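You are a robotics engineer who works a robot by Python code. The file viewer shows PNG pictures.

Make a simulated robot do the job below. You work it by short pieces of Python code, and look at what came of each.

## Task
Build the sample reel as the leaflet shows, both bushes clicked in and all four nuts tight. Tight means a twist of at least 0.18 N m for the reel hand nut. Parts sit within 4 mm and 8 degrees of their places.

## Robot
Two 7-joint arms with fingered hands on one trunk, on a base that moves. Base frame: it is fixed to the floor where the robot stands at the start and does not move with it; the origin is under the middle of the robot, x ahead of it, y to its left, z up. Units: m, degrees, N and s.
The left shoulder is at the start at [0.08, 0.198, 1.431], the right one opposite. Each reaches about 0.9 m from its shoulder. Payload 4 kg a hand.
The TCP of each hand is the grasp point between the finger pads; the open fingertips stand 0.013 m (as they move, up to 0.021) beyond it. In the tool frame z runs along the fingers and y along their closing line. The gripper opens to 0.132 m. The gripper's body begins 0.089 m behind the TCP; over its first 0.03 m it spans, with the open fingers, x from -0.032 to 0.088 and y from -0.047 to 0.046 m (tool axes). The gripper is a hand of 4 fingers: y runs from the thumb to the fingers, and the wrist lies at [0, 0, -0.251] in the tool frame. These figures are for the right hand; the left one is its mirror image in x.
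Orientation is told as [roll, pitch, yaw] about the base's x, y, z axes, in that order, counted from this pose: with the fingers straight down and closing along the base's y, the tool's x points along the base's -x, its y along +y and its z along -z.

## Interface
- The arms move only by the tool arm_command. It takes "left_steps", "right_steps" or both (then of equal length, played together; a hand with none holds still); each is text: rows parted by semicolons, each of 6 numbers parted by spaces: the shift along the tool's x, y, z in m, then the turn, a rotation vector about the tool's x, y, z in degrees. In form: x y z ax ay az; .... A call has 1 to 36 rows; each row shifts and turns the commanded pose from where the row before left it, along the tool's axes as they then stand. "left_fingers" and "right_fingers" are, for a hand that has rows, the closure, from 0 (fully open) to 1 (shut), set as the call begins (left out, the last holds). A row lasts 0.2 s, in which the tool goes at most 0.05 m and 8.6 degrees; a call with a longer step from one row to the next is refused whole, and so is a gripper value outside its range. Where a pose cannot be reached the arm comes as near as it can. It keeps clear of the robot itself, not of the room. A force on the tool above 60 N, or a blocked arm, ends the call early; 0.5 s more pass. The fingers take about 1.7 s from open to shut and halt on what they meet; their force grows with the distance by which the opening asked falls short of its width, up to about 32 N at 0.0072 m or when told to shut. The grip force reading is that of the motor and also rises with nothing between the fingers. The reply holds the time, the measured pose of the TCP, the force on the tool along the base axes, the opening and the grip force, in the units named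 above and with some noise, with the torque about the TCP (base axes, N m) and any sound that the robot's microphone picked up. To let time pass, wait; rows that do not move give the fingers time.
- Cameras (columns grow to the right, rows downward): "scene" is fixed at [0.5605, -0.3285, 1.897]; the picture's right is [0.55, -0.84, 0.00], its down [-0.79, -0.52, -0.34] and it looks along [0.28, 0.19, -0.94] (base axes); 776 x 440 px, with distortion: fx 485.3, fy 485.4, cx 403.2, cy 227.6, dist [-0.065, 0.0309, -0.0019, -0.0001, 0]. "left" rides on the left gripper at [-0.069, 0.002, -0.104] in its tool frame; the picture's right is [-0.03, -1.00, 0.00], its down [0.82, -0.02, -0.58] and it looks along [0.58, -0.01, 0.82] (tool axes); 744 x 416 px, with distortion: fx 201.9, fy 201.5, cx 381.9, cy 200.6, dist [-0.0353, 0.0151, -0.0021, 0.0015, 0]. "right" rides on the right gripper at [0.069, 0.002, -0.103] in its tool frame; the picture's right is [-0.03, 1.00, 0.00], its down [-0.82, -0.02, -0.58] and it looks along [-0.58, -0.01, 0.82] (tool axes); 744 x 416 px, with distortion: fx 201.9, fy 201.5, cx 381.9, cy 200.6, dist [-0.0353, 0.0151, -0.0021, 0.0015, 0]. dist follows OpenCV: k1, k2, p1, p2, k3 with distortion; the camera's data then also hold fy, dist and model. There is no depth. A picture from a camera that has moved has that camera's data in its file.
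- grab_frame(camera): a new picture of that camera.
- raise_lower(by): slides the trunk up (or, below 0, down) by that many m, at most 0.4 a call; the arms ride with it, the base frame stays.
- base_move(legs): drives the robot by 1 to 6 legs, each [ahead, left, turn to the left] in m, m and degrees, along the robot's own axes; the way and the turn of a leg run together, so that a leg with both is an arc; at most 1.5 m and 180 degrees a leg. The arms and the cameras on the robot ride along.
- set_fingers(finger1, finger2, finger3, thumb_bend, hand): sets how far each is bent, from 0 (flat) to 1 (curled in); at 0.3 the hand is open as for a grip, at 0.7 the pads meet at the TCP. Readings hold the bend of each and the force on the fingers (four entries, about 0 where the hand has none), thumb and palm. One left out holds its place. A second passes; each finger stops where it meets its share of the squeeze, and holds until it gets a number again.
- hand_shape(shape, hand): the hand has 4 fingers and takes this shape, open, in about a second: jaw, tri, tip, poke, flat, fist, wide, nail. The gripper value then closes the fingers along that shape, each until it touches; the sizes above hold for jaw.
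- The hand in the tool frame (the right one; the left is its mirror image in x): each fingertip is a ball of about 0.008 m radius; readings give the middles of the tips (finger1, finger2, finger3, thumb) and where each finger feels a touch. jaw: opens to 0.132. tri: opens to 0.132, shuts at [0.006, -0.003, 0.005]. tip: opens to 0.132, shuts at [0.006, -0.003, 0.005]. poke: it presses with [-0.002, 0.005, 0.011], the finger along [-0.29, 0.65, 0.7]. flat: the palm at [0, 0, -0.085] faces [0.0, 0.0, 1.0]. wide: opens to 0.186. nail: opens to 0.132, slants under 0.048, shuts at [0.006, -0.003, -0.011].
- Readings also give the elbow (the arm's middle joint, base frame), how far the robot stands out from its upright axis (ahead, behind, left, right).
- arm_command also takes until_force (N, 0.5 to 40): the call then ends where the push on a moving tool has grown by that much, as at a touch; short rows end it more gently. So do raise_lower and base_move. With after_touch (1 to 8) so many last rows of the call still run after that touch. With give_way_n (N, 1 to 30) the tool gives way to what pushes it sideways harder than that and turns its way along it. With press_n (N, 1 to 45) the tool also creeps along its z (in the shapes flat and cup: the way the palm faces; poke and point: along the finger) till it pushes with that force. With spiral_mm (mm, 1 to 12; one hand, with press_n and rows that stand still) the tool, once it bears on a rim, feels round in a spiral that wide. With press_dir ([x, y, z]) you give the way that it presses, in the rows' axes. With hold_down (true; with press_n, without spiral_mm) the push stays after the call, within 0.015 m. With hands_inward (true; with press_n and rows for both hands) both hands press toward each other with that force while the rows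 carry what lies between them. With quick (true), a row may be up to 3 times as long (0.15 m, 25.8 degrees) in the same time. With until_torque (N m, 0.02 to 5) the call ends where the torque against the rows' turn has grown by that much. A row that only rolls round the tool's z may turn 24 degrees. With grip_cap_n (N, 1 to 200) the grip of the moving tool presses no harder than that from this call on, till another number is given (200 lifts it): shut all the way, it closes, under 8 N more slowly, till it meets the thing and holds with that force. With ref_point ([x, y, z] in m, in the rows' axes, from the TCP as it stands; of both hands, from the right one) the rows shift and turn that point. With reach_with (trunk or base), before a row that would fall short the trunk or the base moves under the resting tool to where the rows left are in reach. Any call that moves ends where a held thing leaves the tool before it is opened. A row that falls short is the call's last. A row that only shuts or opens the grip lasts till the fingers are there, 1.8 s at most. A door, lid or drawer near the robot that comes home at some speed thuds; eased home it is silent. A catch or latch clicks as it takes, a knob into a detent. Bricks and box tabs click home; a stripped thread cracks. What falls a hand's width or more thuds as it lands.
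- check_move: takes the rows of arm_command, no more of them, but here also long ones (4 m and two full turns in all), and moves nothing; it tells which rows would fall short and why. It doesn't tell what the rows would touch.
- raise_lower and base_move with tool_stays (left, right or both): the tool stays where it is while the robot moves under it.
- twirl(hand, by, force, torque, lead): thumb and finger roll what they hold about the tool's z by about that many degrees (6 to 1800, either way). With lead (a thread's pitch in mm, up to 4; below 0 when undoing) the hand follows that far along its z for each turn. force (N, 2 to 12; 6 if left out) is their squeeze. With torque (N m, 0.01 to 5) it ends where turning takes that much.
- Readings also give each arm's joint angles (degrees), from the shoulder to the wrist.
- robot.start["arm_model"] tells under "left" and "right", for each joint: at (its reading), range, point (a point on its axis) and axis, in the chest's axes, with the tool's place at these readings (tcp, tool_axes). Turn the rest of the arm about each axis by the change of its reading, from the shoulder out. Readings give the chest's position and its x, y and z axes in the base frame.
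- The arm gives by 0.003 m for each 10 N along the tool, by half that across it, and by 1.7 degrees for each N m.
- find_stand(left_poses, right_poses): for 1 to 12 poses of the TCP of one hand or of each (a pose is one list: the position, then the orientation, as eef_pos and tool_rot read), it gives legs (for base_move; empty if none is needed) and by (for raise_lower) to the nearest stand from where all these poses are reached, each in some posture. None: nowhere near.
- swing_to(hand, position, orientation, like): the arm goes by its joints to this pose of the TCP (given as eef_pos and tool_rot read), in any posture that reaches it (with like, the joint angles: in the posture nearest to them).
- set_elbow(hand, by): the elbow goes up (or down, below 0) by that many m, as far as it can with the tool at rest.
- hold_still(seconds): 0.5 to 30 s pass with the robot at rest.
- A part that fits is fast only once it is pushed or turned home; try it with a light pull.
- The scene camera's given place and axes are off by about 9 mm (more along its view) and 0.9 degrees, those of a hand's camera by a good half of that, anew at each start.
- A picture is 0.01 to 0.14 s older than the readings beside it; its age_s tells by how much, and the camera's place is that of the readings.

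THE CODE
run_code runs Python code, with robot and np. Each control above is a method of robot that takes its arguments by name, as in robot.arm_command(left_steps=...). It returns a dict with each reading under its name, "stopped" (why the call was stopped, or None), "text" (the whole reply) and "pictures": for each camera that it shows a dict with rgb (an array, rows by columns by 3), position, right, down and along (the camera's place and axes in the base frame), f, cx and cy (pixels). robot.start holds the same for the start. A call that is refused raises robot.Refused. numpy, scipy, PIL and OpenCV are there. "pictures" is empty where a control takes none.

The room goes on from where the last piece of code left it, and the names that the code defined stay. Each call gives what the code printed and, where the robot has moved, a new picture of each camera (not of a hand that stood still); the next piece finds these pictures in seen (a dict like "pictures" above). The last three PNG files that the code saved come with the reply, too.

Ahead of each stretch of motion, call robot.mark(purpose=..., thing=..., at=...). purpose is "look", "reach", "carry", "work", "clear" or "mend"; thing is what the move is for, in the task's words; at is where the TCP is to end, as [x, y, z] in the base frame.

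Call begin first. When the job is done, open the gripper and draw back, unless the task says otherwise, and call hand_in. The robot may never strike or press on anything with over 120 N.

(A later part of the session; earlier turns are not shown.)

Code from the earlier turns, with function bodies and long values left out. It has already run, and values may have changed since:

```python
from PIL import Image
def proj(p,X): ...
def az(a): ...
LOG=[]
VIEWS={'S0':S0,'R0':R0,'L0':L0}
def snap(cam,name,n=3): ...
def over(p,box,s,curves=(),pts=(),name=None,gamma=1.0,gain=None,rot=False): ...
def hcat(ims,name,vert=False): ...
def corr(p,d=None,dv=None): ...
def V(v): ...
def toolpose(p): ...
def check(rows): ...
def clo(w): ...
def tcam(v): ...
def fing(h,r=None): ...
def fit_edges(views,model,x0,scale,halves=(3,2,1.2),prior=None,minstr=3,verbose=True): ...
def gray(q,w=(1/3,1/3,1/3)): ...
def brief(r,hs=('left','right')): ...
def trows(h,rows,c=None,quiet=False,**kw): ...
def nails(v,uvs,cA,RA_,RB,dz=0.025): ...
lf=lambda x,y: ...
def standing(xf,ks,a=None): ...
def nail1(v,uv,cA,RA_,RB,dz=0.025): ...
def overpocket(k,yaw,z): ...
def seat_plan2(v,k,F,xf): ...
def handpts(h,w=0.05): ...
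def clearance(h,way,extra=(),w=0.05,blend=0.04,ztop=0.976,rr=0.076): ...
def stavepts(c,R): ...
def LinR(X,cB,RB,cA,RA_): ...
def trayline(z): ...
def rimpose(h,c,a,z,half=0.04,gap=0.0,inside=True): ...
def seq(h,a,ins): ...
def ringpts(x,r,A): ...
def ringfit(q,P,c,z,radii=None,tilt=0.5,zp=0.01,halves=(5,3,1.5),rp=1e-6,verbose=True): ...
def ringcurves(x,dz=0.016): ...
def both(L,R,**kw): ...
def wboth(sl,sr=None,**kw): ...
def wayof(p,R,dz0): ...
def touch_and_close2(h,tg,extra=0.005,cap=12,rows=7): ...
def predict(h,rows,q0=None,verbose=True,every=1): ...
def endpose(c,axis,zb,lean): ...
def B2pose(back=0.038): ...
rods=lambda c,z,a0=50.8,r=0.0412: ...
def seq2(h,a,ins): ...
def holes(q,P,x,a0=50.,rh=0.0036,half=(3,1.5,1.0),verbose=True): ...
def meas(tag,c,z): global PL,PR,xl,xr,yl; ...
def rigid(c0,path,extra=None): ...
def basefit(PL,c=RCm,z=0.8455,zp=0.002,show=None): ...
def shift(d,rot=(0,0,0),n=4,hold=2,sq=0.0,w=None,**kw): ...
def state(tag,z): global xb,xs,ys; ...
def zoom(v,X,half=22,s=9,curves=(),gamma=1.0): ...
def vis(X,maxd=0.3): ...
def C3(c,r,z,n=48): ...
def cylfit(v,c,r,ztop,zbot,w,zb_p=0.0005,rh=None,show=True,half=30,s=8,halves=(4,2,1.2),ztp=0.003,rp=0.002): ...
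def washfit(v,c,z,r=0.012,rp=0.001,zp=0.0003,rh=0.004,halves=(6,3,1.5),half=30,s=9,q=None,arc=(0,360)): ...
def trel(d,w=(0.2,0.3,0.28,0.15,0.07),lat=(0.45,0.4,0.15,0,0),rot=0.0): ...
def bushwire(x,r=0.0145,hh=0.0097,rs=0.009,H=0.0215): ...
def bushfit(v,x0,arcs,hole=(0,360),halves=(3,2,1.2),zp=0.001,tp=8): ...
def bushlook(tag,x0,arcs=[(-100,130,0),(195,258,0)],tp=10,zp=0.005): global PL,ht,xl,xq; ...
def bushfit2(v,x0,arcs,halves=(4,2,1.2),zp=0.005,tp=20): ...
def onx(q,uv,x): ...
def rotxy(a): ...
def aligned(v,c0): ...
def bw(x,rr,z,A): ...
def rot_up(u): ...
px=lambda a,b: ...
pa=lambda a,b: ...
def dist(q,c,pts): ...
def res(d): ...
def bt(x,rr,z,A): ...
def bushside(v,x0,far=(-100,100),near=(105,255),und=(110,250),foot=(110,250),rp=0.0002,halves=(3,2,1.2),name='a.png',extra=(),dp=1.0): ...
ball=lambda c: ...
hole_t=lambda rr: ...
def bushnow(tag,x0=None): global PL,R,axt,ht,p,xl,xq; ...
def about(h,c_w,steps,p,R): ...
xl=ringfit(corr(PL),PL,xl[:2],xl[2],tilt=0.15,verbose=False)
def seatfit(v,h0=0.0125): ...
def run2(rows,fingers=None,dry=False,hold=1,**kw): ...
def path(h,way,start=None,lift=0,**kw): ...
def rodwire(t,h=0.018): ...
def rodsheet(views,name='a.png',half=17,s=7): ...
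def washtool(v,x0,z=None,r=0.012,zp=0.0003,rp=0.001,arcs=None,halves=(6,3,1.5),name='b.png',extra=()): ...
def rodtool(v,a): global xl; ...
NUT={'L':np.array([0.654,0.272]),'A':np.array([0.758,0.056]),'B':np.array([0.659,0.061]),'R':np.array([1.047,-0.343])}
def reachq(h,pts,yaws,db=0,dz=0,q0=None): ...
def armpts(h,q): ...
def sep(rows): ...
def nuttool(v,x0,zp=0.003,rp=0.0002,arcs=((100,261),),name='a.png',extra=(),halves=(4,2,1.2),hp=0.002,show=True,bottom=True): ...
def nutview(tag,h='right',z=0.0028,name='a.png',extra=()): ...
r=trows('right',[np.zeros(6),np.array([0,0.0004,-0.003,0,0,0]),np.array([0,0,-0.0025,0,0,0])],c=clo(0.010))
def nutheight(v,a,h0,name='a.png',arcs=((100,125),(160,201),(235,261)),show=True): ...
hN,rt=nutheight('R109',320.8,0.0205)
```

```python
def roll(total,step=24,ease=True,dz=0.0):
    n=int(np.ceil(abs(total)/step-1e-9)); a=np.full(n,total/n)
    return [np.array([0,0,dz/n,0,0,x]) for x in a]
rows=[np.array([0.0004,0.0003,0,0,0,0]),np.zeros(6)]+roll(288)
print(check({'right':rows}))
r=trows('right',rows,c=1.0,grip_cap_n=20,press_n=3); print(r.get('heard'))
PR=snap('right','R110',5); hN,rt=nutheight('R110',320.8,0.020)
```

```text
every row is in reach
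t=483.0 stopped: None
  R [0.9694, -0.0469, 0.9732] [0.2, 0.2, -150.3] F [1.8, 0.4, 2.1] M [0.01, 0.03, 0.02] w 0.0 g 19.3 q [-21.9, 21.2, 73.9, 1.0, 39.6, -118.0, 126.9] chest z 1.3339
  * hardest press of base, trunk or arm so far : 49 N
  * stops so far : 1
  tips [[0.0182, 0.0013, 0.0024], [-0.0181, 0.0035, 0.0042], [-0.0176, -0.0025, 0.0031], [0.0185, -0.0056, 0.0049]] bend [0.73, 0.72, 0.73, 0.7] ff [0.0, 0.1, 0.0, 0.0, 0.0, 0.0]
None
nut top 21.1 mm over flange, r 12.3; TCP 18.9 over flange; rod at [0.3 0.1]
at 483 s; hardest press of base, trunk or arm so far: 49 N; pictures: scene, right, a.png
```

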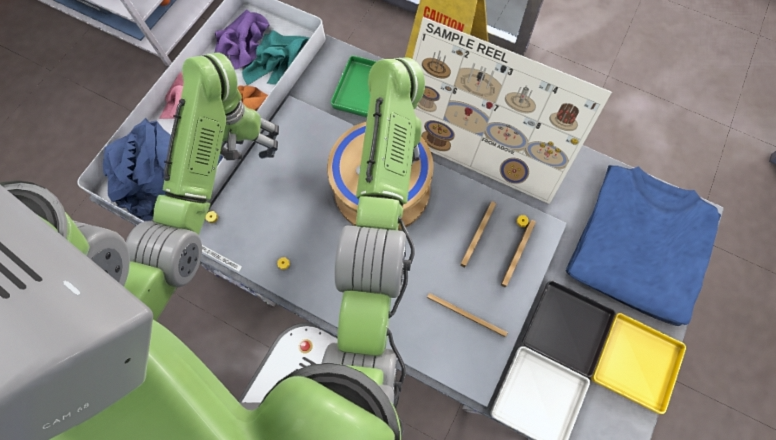

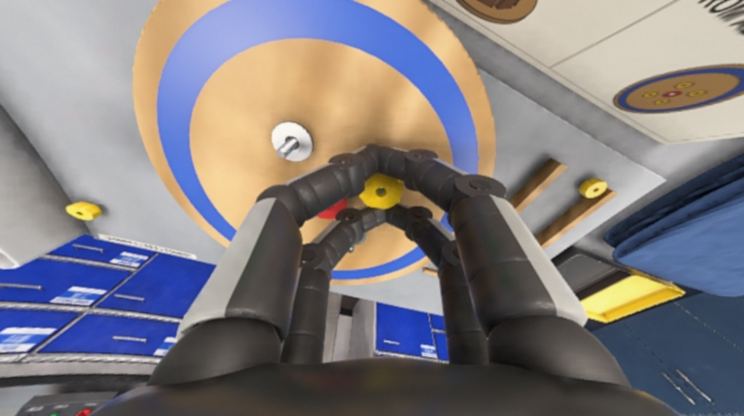

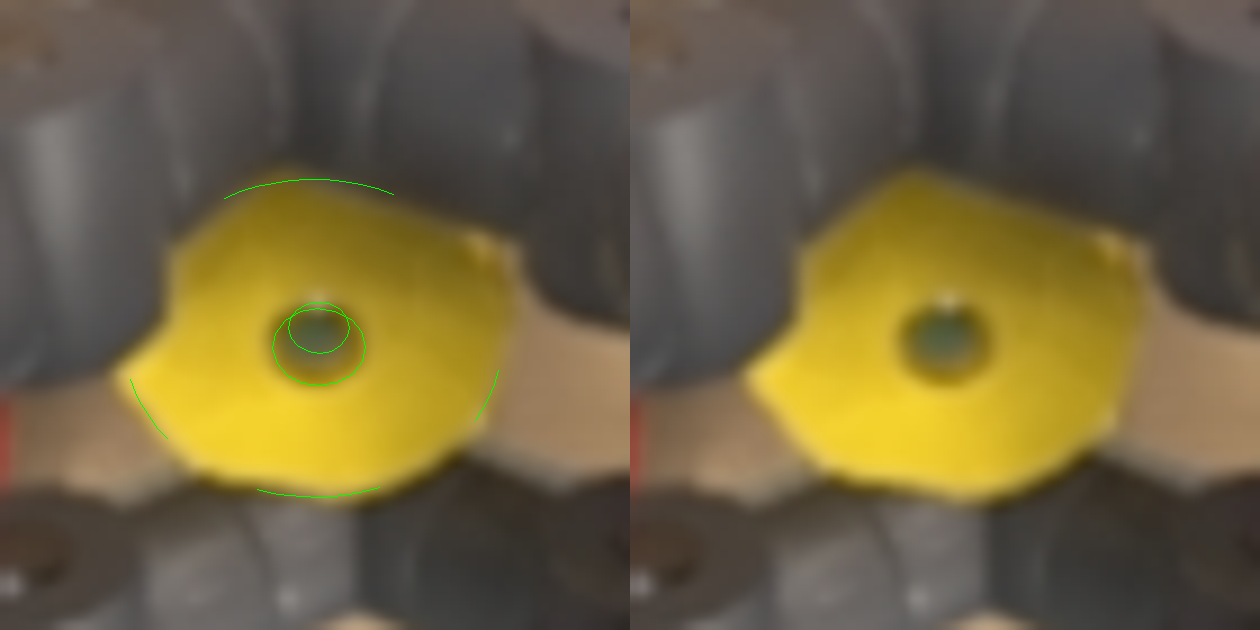

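```python
def windback(h,total,lift,drop,w=0.016):
    rows=roll(-total); n=len(rows)
    up=[0.45,0.4,0.15]; dn=[0.15,0.45,0.4]
    rows=[np.zeros(6)]+rows+[np.zeros(6)]
    rows[0][2]-=lift*0.35; rows[1][2]-=lift*0.5; rows[2][2]-=lift*0.15
    rows[-2][2]+=drop*0.4; rows[-1][2]+=drop*0.6
    return trows(h,rows,c=clo(w),quiet=True)
r=windback('right',304,0.007,0.006); brief(r,('right',)); assert not r['stopped']
PR=snap('right','R111',5); hN,rt=nutheight('R111',320.8,0.020)
```

```text
Traceback (most recent call last):
  File "code257", line 8, in <module>
    r=windback('right',304,0.007,0.006); brief(r,('right',)); assert not r['stopped']
  File "code257", line 7, in windback
    return trows(h,rows,c=clo(w),quiet=True)
  File "code44", line 4, in trows
    r=keep(robot.arm_command(**{h+'_steps':fmt(rows)},**kw),hs=(h,),quiet=quiet)
           ~~~~~~~~~~~~~~~~~^^^^^^^^^^^^^^^^^^^^^^^^^^^^^^^
Refused: row 2 steps farther than a row can; nothing moved
at 483 s; hardest press of base, trunk or arm so far: 49 N; pictures: scene
```

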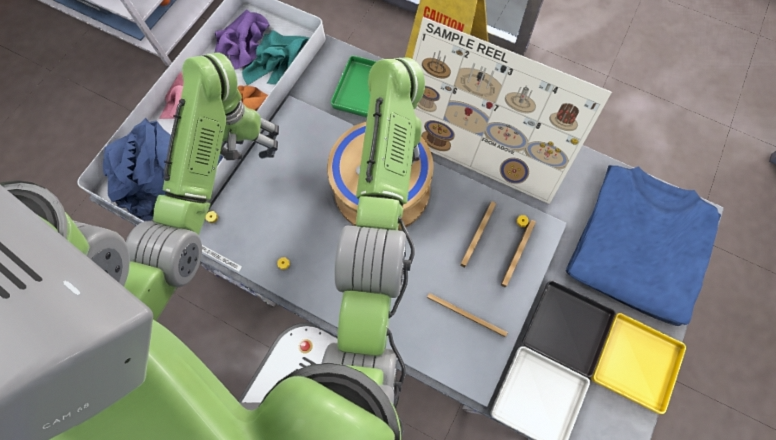

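```python
def windback(h,total,lift,drop,w=0.016,lat=(0,0)):
    rows=[np.array([0,0,-lift*0.3,0,0,0]),np.array([0,0,-lift*0.7,0,0,-8.0])]+roll(-(total-16))+[np.array([0,0,drop*0.55,0,0,-8.0]),np.array([lat[0],lat[1],drop*0.45,0,0,0])]
    return trows(h,rows,c=clo(w),quiet=True)
r=windback('right',304,0.007,0.006); brief(r,('right',)); assert not r['stopped']
PR=snap('right','R111',5); hN,rt=nutheight('R111',320.8,0.020)
```

```text
t=486.4 stopped: None
  R [0.9689, -0.0467, 0.9731] [0.3, -0.1, 154.4] F [0.2, 0.5, 0.6] M [0.01, 0.0, 0.02] w 0.0161 g 0.1 q [-21.9, 25.6, 37.6, 50.3, 61.8, -150.0, -155.6] chest z 1.3318
  * hardest press of base, trunk or arm so far : 49 N
  * stops so far : 1
nut top 20.5 mm over flange, r 12.9; TCP 19.0 over flange; rod at [0.4 0.4]
at 486 s; hardest press of base, trunk or arm so far: 49 N; pictures: scene, right, a.png
```

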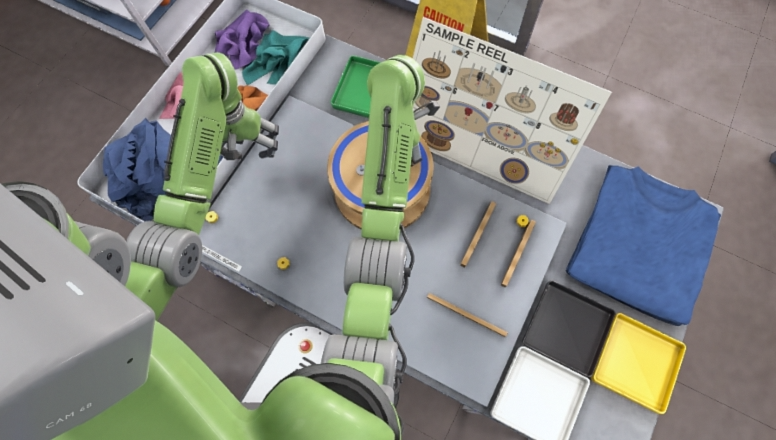

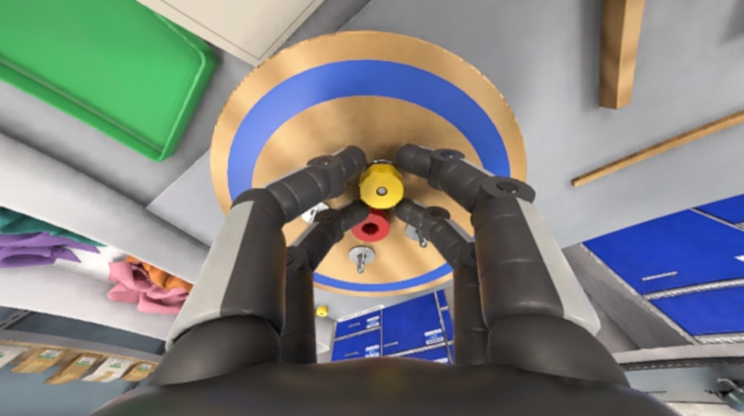

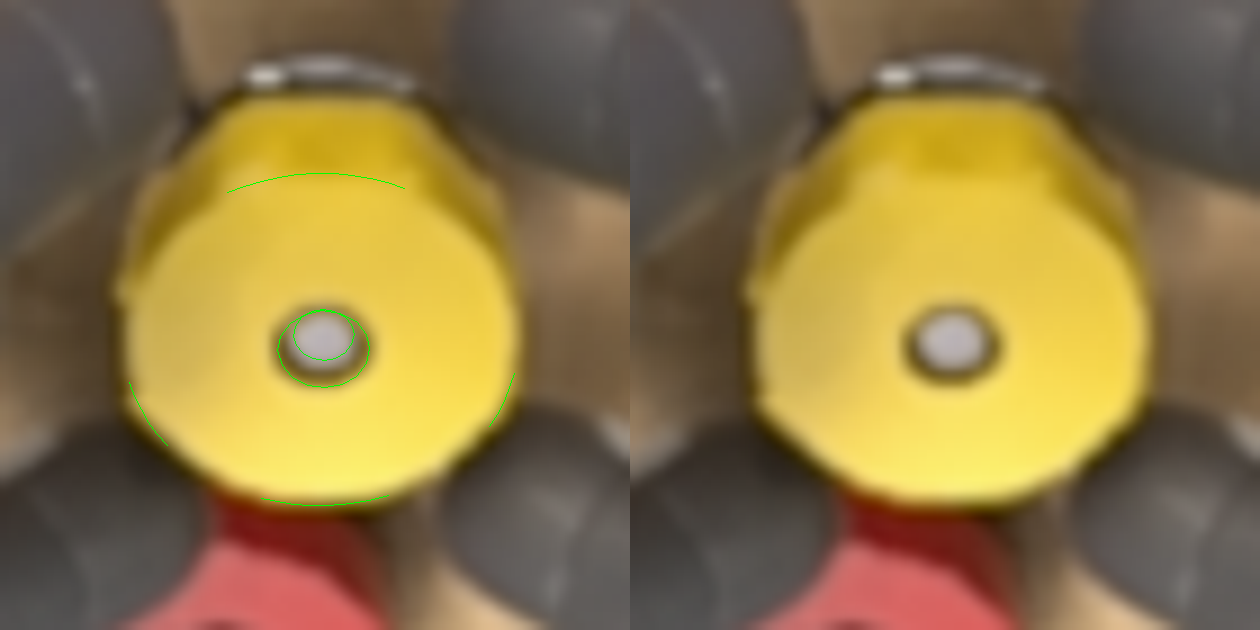

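```python
CNT={'n':200}
def tag(h): CNT['n']+=1; return h[0].upper()+str(CNT['n'])
def stroke(h,a,hN,rt,total=312,back=True,show=False,press=2,**kw):
    """one forward stroke and the way back; rt = rod tip in the tool frame before it"""
    r=trows(h,[np.array([rt[0]*0.7,rt[1]*0.7,0,0,0,0]),np.zeros(6)]+roll(total),c=1.0,quiet=True,press_n=press,**kw)
    print('t %.0f fwd'%r['clock'],r['stopped'],'yaw',r[h+'_tool_rot'][2],'F',r[h+'_contact_force'],'M',r[h+'_moment'],'q',r[h+'_joint angles'][3:],r.get('heard'))
    if r['stopped'] and 'left the tool' not in r['stopped'] or not back: return hN,rt,r
    if r['stopped']: return hN,rt,r
    v=tag(h); snap(h,v,2); rt1,_=rodtool(v,a); fz=rt1[2]+0.0187; want=max(hN-0.001-0.0005,0.0175)
    r=windback(h,total,0.0265-fz,0.0265-want); assert not r['stopped'],r['stopped']
    v=tag(h); snap(h,v,4); hN,rt=nutheight(v,a,hN-0.0009,show=show); return hN,rt,r
for k in range(3):
    hN,rt,r=stroke('right',320.8,hN,rt,total=312,show=(k==2))
    if r['stopped']: break
brief(r,('right',))
```

```text
t 491 fwd None yaw -158.2 F [3.0, 0.6, 2.1] M [0.02, -0.04, 0.02] q [1.1, 39.8, -118.2, 134.8] None
nut top 19.3 mm over flange, r 12.8; TCP 19.0 over flange; rod at [-0.6  0.3]
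t 500 fwd None yaw -158.4 F [2.8, -1.1, 1.6] M [-0.01, 0.02, 0.03] q [1.0, 40.2, -118.8, 135.4] None
nut top 18.2 mm over flange, r 12.7; TCP 18.2 over flange; rod at [-0.4  1.3]
t 508 fwd None yaw -158.2 F [1.2, 0.7, 1.9] M [-0.03, 0.01, -0.01] q [1.1, 40.6, -119.2, 135.3] None
nut top 17.6 mm over flange, r 12.7; TCP 16.3 over flange; rod at [-0.3  0.3]
t=511.7 stopped: None
  R [0.9696, -0.044, 0.9713] [0.2, 0.1, 154.2] F [0.1, 0.3, 0.4] M [0.0, 0.03, 0.02] w 0.0166 g 0.0 q [-22.0, 26.3, 35.9, 52.1, 63.3, -151.9, -153.8] chest z 1.3261
  * hardest press of base, trunk or arm so far : 49 N
  * stops so far : 1
at 512 s; hardest press of base, trunk or arm so far: 49 N; pictures: scene, a.png
```

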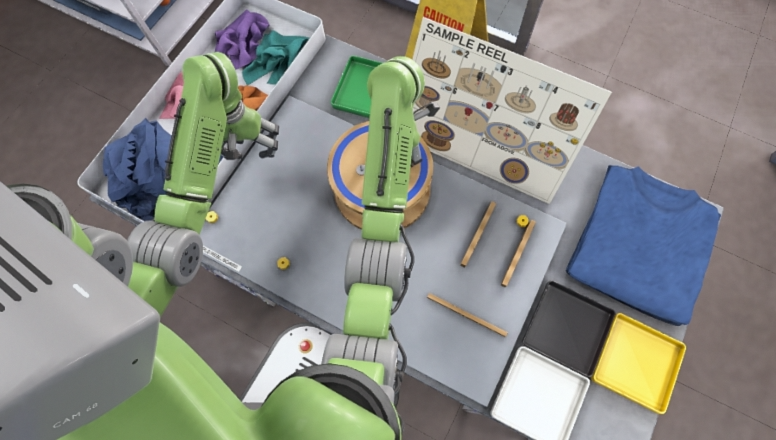

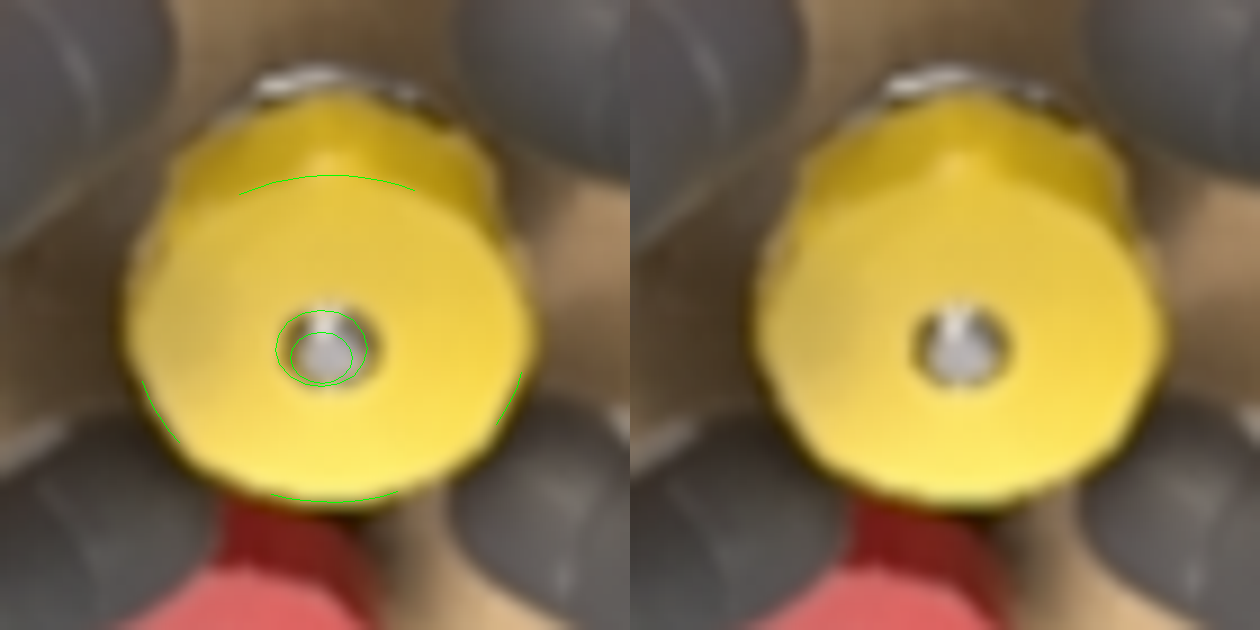

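```python
def stroke(h,a,hN,rt,total=312,back=True,show=False,zmin=0.0168,**kw):
    """one forward stroke and the way back; rt = rod tip in the tool frame before it"""
    want=max(hN-0.0005,zmin); dz=np.clip(rt[2]+0.0187-want,-0.002,0.002)
    r=trows(h,[np.array([rt[0]*0.7,rt[1]*0.7,dz*0.7,0,0,0]),np.zeros(6)]+roll(total),c=1.0,quiet=True,**kw)
    print('t %.0f fwd'%r['clock'],r['stopped'],'yaw',r[h+'_tool_rot'][2],'F',r[h+'_contact_force'],'M',r[h+'_moment'],'q',r[h+'_joint angles'][3:],r.get('heard'))
    if r['stopped'] or not back: return hN,rt,r
    v=tag(h); snap(h,v,1); rt1,_=rodtool(v,a); fz=rt1[2]+0.0187; want=max(hN-0.0014,zmin)
    r=windback(h,total,0.0265-fz,0.0265-want); assert not r['stopped'],r['stopped']
    v=tag(h); snap(h,v,3); hN,rt=nutheight(v,a,hN-0.0009,show=show); return hN,rt,r
for k in range(3):
    hN,rt,r=stroke('right',320.8,hN,rt,total=312,show=(k==2))
    if r['stopped']: break
brief(r,('right',))
```

```text
t 516 fwd None yaw -157.7 F [0.3, 1.8, 0.5] M [-0.03, 0.04, 0.18] q [15.9, 45.5, -127.6, 140.1] None
nut top 17.7 mm over flange, r 12.7; TCP 15.3 over flange; rod at [-0.5 -1.2]
t 523 fwd None yaw -158.0 F [-1.2, -4.3, 12.4] M [-0.03, 0.02, 0.02] q [0.8, 40.5, -119.8, 135.8] None
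nut top 17.4 mm over flange, r 12.9; TCP 14.5 over flange; rod at [-1.8  7.2]
t 532 fwd None yaw -157.5 F [-4.6, -5.8, 4.2] M [0.07, -0.04, 0.16] q [1.2, 40.4, -119.2, 134.5] None
nut top 16.4 mm over flange, r 13.6; TCP 15.0 over flange; rod at [-2.5  0.3]
t=536.0 stopped: None
  R [0.965, -0.0489, 0.9681] [0.1, -0.1, 154.4] F [0.7, 0.1, 0.0] M [-0.02, 0.0, -0.01] w 0.0176 g 0.0 q [-21.8, 24.4, 38.1, 52.0, 63.8, -152.2, -153.8] chest z 1.3252
  * hardest press of base, trunk or arm so far : 49 N
  * stops so far : 1
at 536 s; hardest press of base, trunk or arm so far: 49 N; pictures: scene, right, a.png
```

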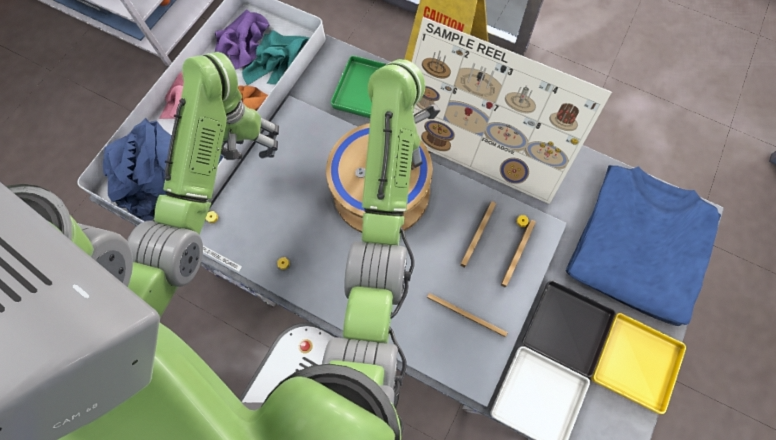

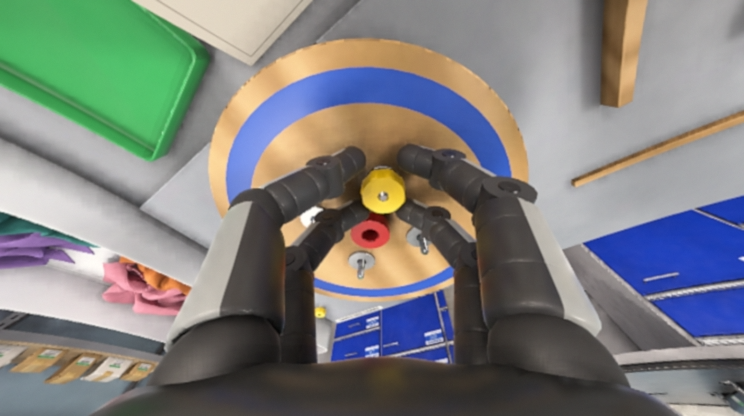

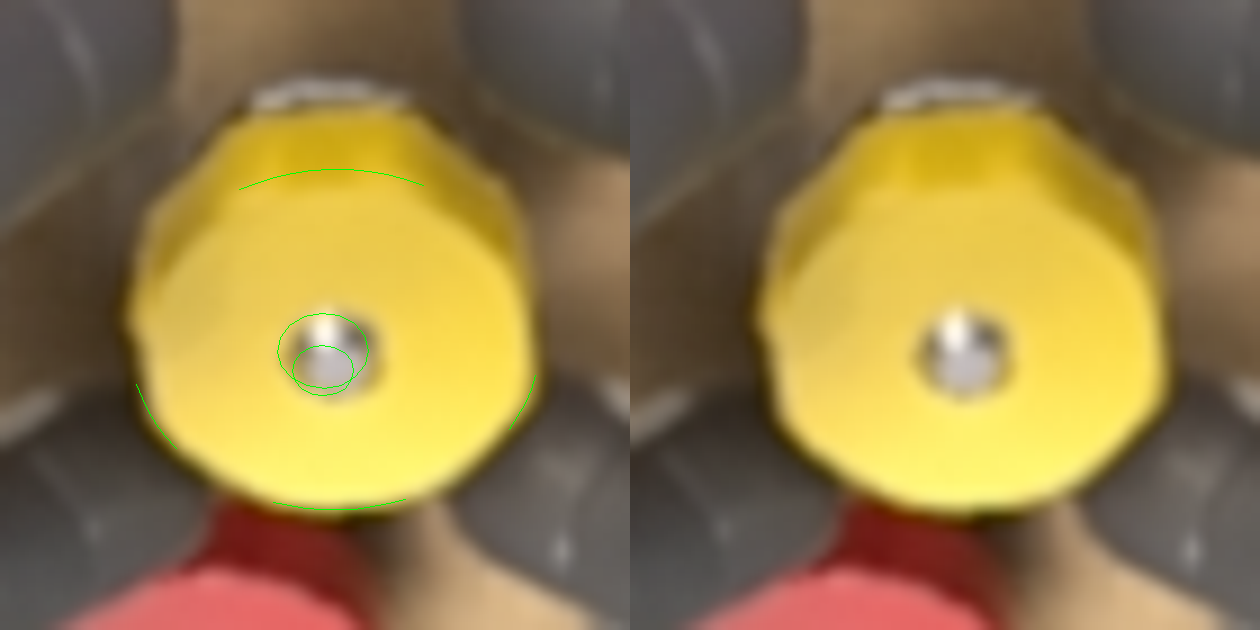

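```python
names=[k for k in VIEWS if k.startswith('R2') and len(k)==4 and int(k[1:])>200]
for v in ['R109','R111']+names:
    P=VIEWS[v]; x=ringfit(corr(P),P,xl[:2],0.955,tilt=0.15,verbose=False); p,R=toolpose(P); print(v,P['reading']['clock'],np.round(x[:5],4),'tcp',p.round(4))
S=snap('scene','S17',5)
a=Image.fromarray(VIEWS['S16']['rgb'].astype(np.uint8)).crop((300,100,460,250)).resize((640,600),Image.BICUBIC); b=Image.fromarray(S['rgb'].astype(np.uint8)).crop((300,100,460,250)).resize((640,600),Image.BICUBIC); hcat([a,b],'a.png')
ims=[np.array(Image.fromarray(VIEWS[v]['rgb'].astype(np.uint8)).crop((300,130,460,290)).resize((480,480),Image.BICUBIC)) for v in names[-8:]]
Image.fromarray(np.vstack([np.hstack(ims[:4]),np.hstack(ims[4:])])).save('b.png'); print(names[-8:])
for r_ in LOG[-8:]: print(r_['clock'],r_['right_eef_pos'],r_['right_tool_rot'],r_['right_contact_force'],r_['right_moment'],r_['right_finger forces'],r_.get('right_touch'),r_['right_fingertips'],r_.get('heard'))
```

```text
R109 479.5 [ 0.9378 -0.02    0.9563  0.0137 -0.1418] tcp [ 0.9694 -0.045   0.9769]
R111 486.4 [ 0.9369 -0.0213  0.9553  0.0327 -0.1919] tcp [ 0.9687 -0.0465  0.9743]
R201 491.4 [ 0.9376 -0.021   0.9547  0.2358 -0.2189] tcp [ 0.9699 -0.0474  0.9698]
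R202 495.0 [ 0.9369 -0.0204  0.9541 -0.1034 -0.1914] tcp [ 0.9695 -0.0462  0.9731]
R203 500.1 [ 0.9373 -0.0207  0.9554  0.182  -0.2015] tcp [ 0.9692 -0.0469  0.9701]
R204 504.0 [ 0.9363 -0.0202  0.9539  0.0841 -0.1628] tcp [ 0.9692 -0.0449  0.9721]
R205 507.9 [ 0.9368 -0.0203  0.955   0.245  -0.1008] tcp [ 0.9685 -0.0464  0.9694]
R206 511.7 [ 0.9367 -0.0204  0.955   0.194  -0.0561] tcp [ 0.969  -0.046   0.9713]
R207 515.8 [ 0.9377 -0.0204  0.9538  0.2831 -0.3293] tcp [ 0.9688 -0.0451  0.9719]
R208 519.8 [ 0.9358 -0.0203  0.9549  0.2164 -0.1156] tcp [ 0.9677 -0.0474  0.9702]
R209 523.2 [ 0.9364 -0.0203  0.9545  0.1483 -0.1224] tcp [ 0.9674 -0.0455  0.9779]
R210 528.9 [ 0.9306 -0.0228  0.954   0.1049 -0.2287] tcp [ 0.9672 -0.0428  0.9685]
R211 532.4 [ 0.9309 -0.0213  0.955   0.1367 -0.3463] tcp [ 0.9641 -0.0516  0.9696]
R212 536.0 [ 0.9297 -0.0223  0.954   0.2027 -0.2254] tcp [ 0.9641 -0.0489  0.969 ]
['R205', 'R206', 'R207', 'R208', 'R209', 'R210', 'R211', 'R212']
507.9 [0.9689, -0.0458, 0.9685] [-0.2, -0.4, -158.2] [1.2, 0.7, 1.9] [-0.03, 0.01, -0.01] [0.0, 0.0, 0.1, 0.1, 0.1, 0.0] None [[0.0184, 0.004, 0.0042], [-0.018, 0.0064, 0.0055], [-0.0179, 0.0, 0.0016], [0.0192, -0.0034, 0.0049]] None
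511.7 [0.9696, -0.044, 0.9713] [0.2, 0.1, 154.2] [0.1, 0.3, 0.4] [0.0, 0.03, 0.02] [0.1, 0.0, 0.0, 0.0, 0.0, 0.0] None [[0.0179, 0.016, 0.0056], [-0.0181, 0.0161, 0.004], [-0.0173, -0.0164, 0.0053], [0.0186, -0.0162, 0.0048]] None
515.8 [0.9702, -0.0449, 0.9704] [0.0, -0.1, -157.7] [0.3, 1.8, 0.5] [-0.03, 0.04, 0.18] [0.0, 0.1, 0.0, 0.1, 0.0, 0.1] None [[0.0172, 0.0004, 0.0018], [-0.0176, 0.0061, 0.0064], [-0.0181, 0.0004, 0.0031], [0.0191, -0.0069, 0.0067]] None
519.8 [0.9695, -0.047, 0.9688] [0.1, -0.3, 154.0] [0.3, -0.5, 0.0] [-0.01, 0.02, 0.03] [0.1, 0.0, 0.1, 0.0, 0.1, 0.0] None [[0.0178, 0.0165, 0.0055], [-0.0183, 0.0166, 0.005], [-0.0183, -0.0167, 0.0061], [0.0187, -0.0161, 0.0047]] None
523.2 [0.9697, -0.0458, 0.9769] [0.2, 0.3, -158.0] [-1.2, -4.3, 12.4] [-0.03, 0.02, 0.02] [0.0, 0.1, 0.1, 0.0, 0.1, 0.0] None [[0.0183, -0.0028, 0.0011], [-0.0181, 0.0093, 0.0052], [-0.0177, 0.0041, 0.0009], [0.0178, -0.0072, 0.006]] None
528.9 [0.9667, -0.0422, 0.9682] [-0.3, 0.0, 154.5] [-8.6, 3.7, 7.1] [-0.08, 0.08, -0.15] [2.9, 8.7, 0.3, 0.1, 0.0, 0.0] [[0.0185, 0.0136, 0.0139], [-0.0134, 0.0137, 0.0038], None, None] [[0.018, 0.0163, 0.0049], [-0.0179, 0.0142, 0.0042], [-0.0188, -0.0157, 0.005], [0.0178, -0.0163, 0.0046]] None
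532.4 [0.9641, -0.0519, 0.9674] [0.1, 0.0, -157.5] [-4.6, -5.8, 4.2] [0.07, -0.04, 0.16] [0.0, 0.0, 0.1, 0.1, 0.0, 0.0] None [[0.0176, 0.0003, 0.0018], [-0.0178, 0.0073, 0.0051], [-0.0187, 0.0021, 0.0015], [0.0188, -0.0057, 0.0056]] None
536.0 [0.965, -0.0489, 0.9681] [0.1, -0.1, 154.4] [0.7, 0.1, 0.0] [-0.02, 0.0, -0.01] [0.0, 0.0, 0.0, 0.0, 0.0, 0.0] None [[0.0176, 0.0157, 0.0052], [-0.0172, 0.0158, 0.0047], [-0.0182, -0.0166, 0.0053], [0.0172, -0.0161, 0.0051]] None
at 536 s; hardest press of base, trunk or arm so far: 49 N; pictures: a.png, b.png
```

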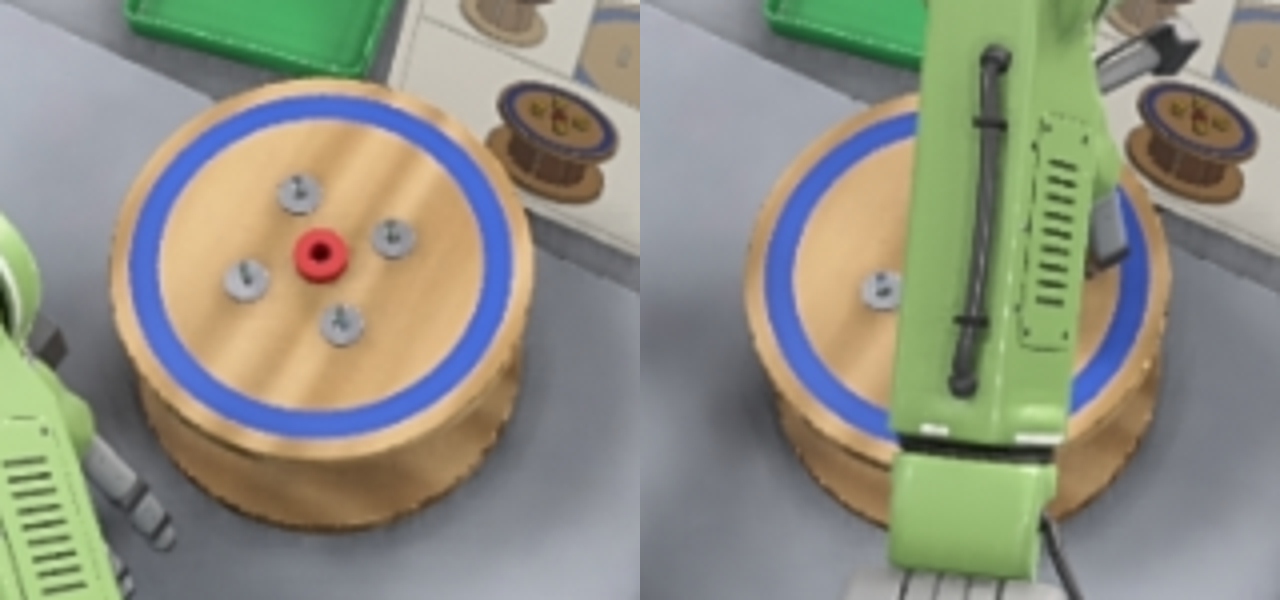

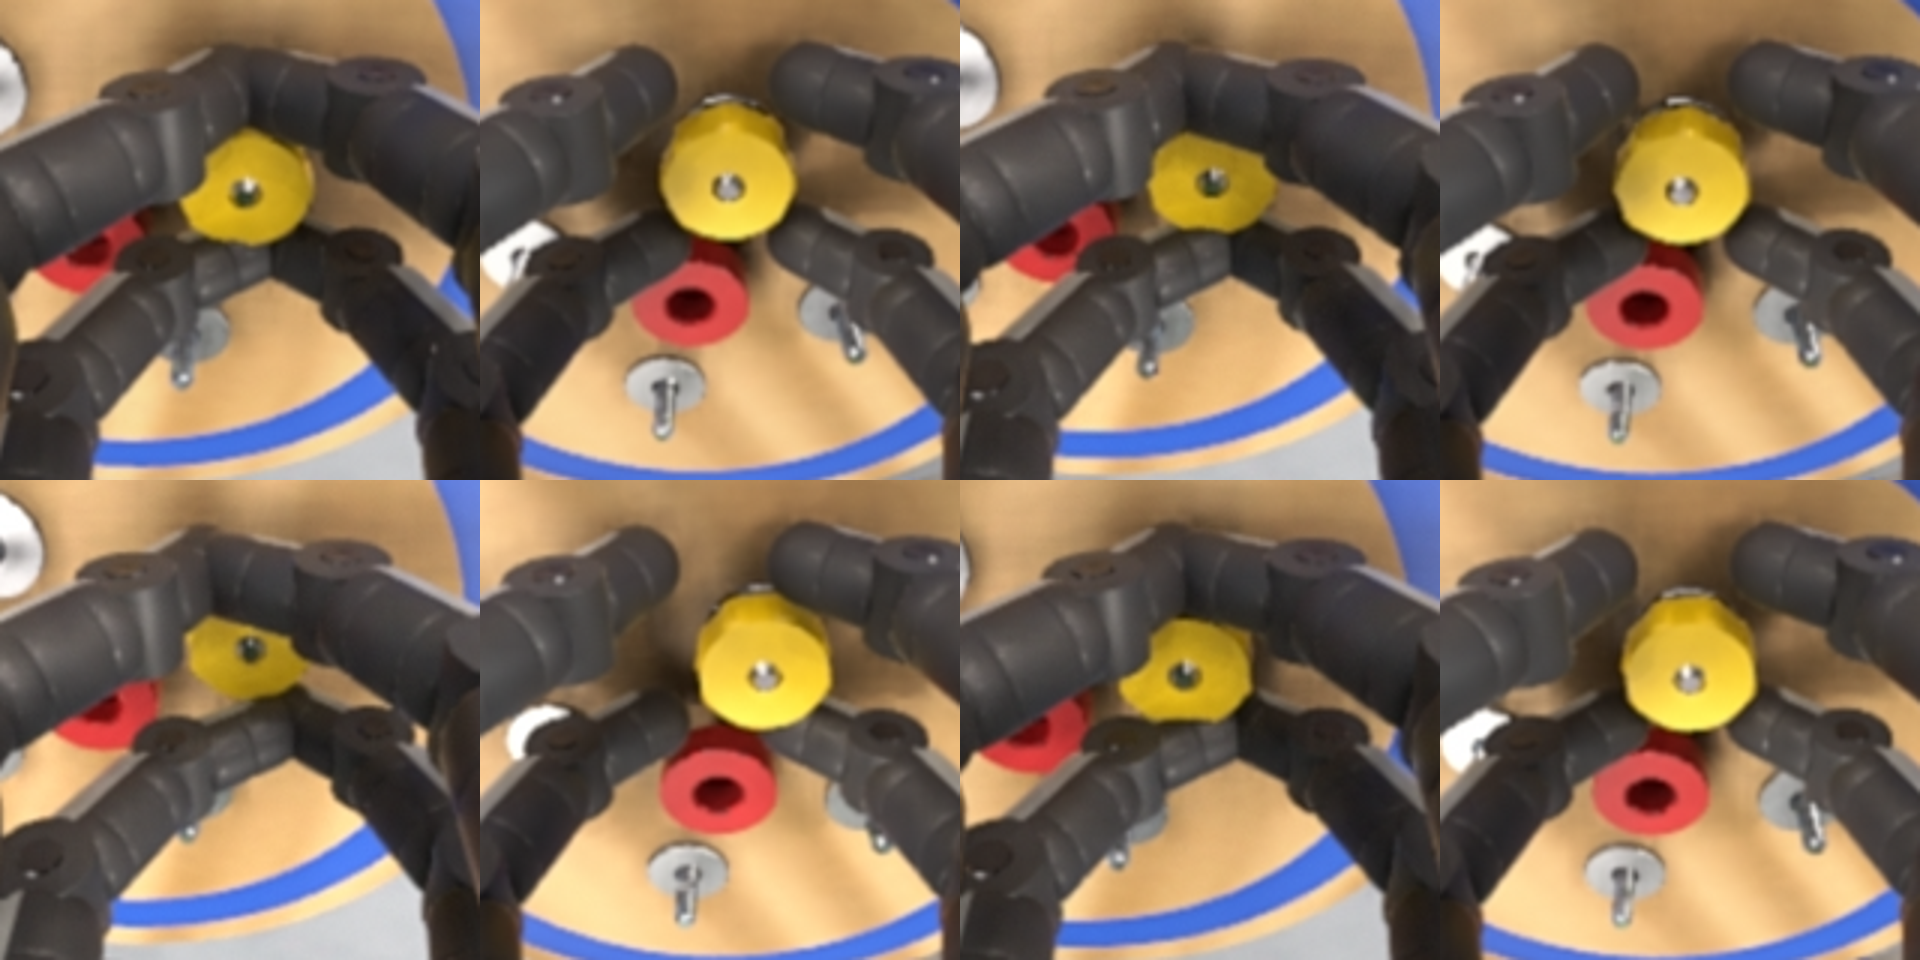

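```python
ims=[]
for v,n in(('L76','L'),('L78','L'),('R91','B'),('R82','R'),('R87','R'),('L61','A'),('R110','L'),('R110','R')):
    q=V(v); X=np.r_[NUT[n],0.838]; u=proj(q,X); d=X-q['position']; print(v,n,'elev',np.degrees(np.arcsin(-d[2]/np.linalg.norm(d))).round(0),'dist',np.linalg.norm(d).round(3))
    hf=int(np.clip(0.03*202/((X-q['position'])@q['along'])*1.3,14,60))
    ims.append(np.array(over(q,(u[0]-hf,u[1]-hf,u[0]+hf,u[1]+hf),6,gamma=0.8).resize((400,400),Image.BICUBIC)))
Image.fromarray(np.vstack([np.hstack(ims[:4]),np.hstack(ims[4:])])).save('a.png')
ims=[np.array(Image.fromarray(VIEWS[v]['rgb'].astype(np.uint8)).crop(b).resize((600,600),Image.BICUBIC)) for v,b in(('L61',(510,0,630,120)),('R91',(600,110,744,254)),('L75',(170,120,290,240)))]
Image.fromarray(np.hstack(ims)).save('b.png')
```

```text
L76 L elev 25.0 dist 0.252
L78 L elev 22.0 dist 0.242
R91 B elev 34.0 dist 0.391
R82 R elev 30.0 dist 0.189
R87 R elev 18.0 dist 0.298
L61 A elev 45.0 dist 0.336
R110 L elev 27.0 dist 0.526
R110 R elev 36.0 dist 0.406
at 536 s; hardest press of base, trunk or arm so far: 49 N; pictures: a.png, b.png
```

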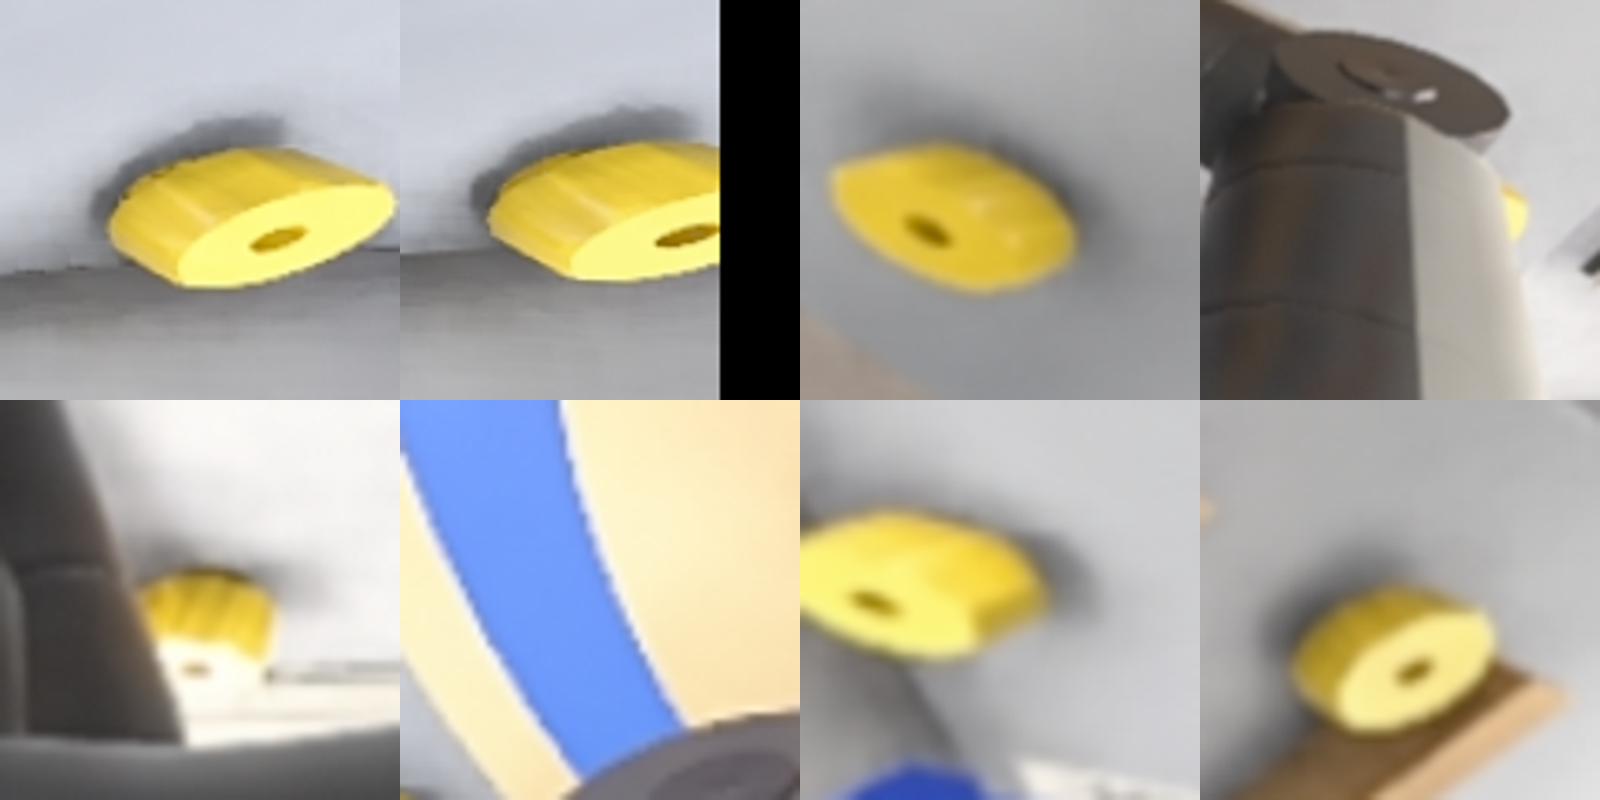

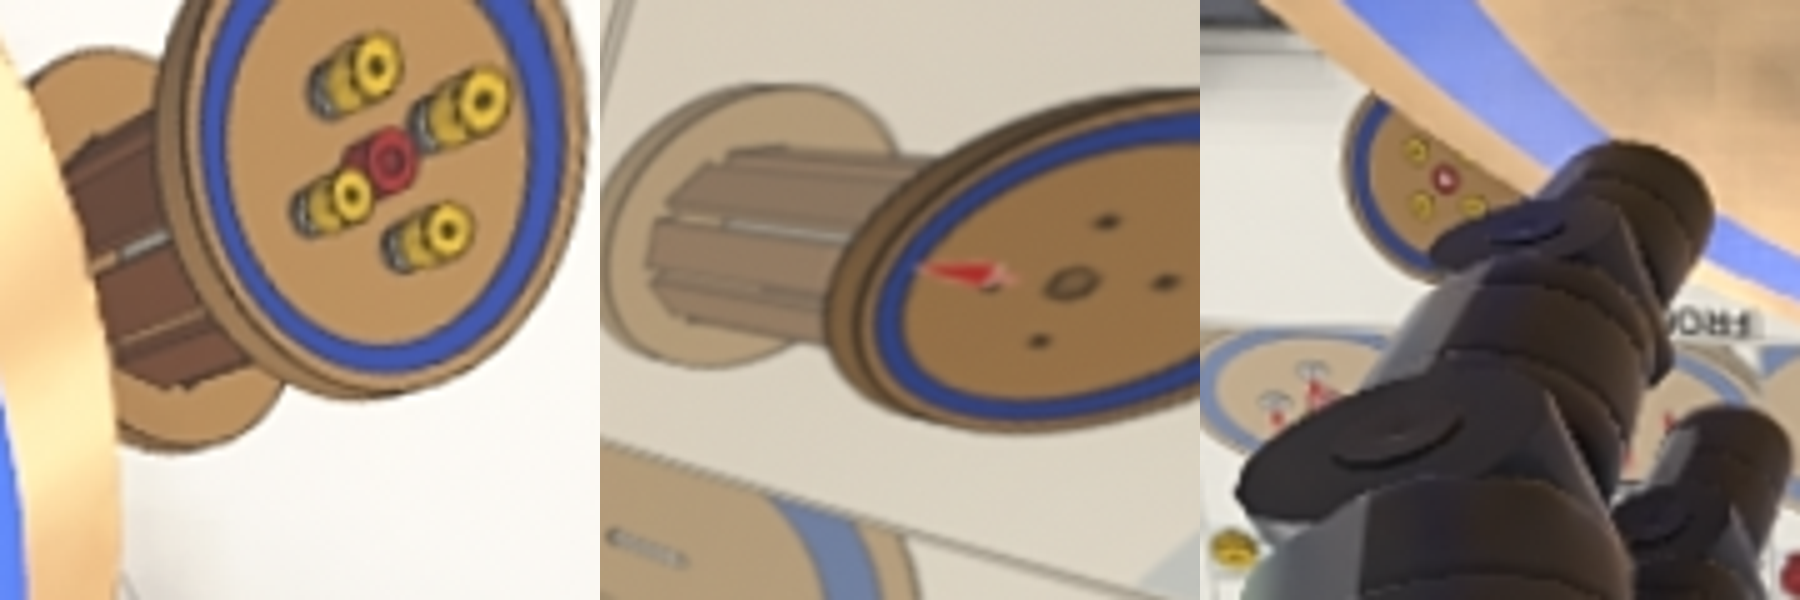

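```python
RC=np.array([0.9313,-0.0205]); xl[:2]=RC
robot.mark(purpose="work",thing="nut",at=[0.979,-0.055,0.971])
rows=[np.array([0,0,-0.002,0,0,0]),np.array([0.003,0.0005,-0.001,0,0,0]),np.array([0.008,0.0005,0,0,0,0]),np.array([0.0045,0,0,0,0,0])]
r=trows('right',rows,c=clo(0.036),grip_cap_n=32); assert not r['stopped']
v=tag('right'); snap('right',v,4); hN,rt=nutheight(v,320.8,0.0172)
```

```text
t=537.3 stopped: None
  R [0.9787, -0.0571, 0.9706] [0.1, 0.0, 154.1] F [0.5, 0.6, 0.1] M [0.02, 0.01, -0.01] w 0.0375 g 0.0 q [-20.3, 27.0, 35.9, 51.2, 62.8, -151.1, -156.0] chest z 1.3252
  * hardest press of base, trunk or arm so far : 49 N
  * stops so far : 1
  tips [[0.0185, 0.0265, 0.0045], [-0.0185, 0.027, 0.0049], [-0.0182, -0.0261, 0.0055], [0.0179, -0.0266, 0.0045]] bend [0.59, 0.59, 0.59, 0.58] ff [0.1, 0.0, 0.0, 0.1, 0.0, 0.1]
nut top 17.5 mm over flange, r 12.8; TCP 16.7 over flange; rod at [-18.6  -1.3]
at 537 s; hardest press of base, trunk or arm so far: 49 N; pictures: scene, right, a.png
```

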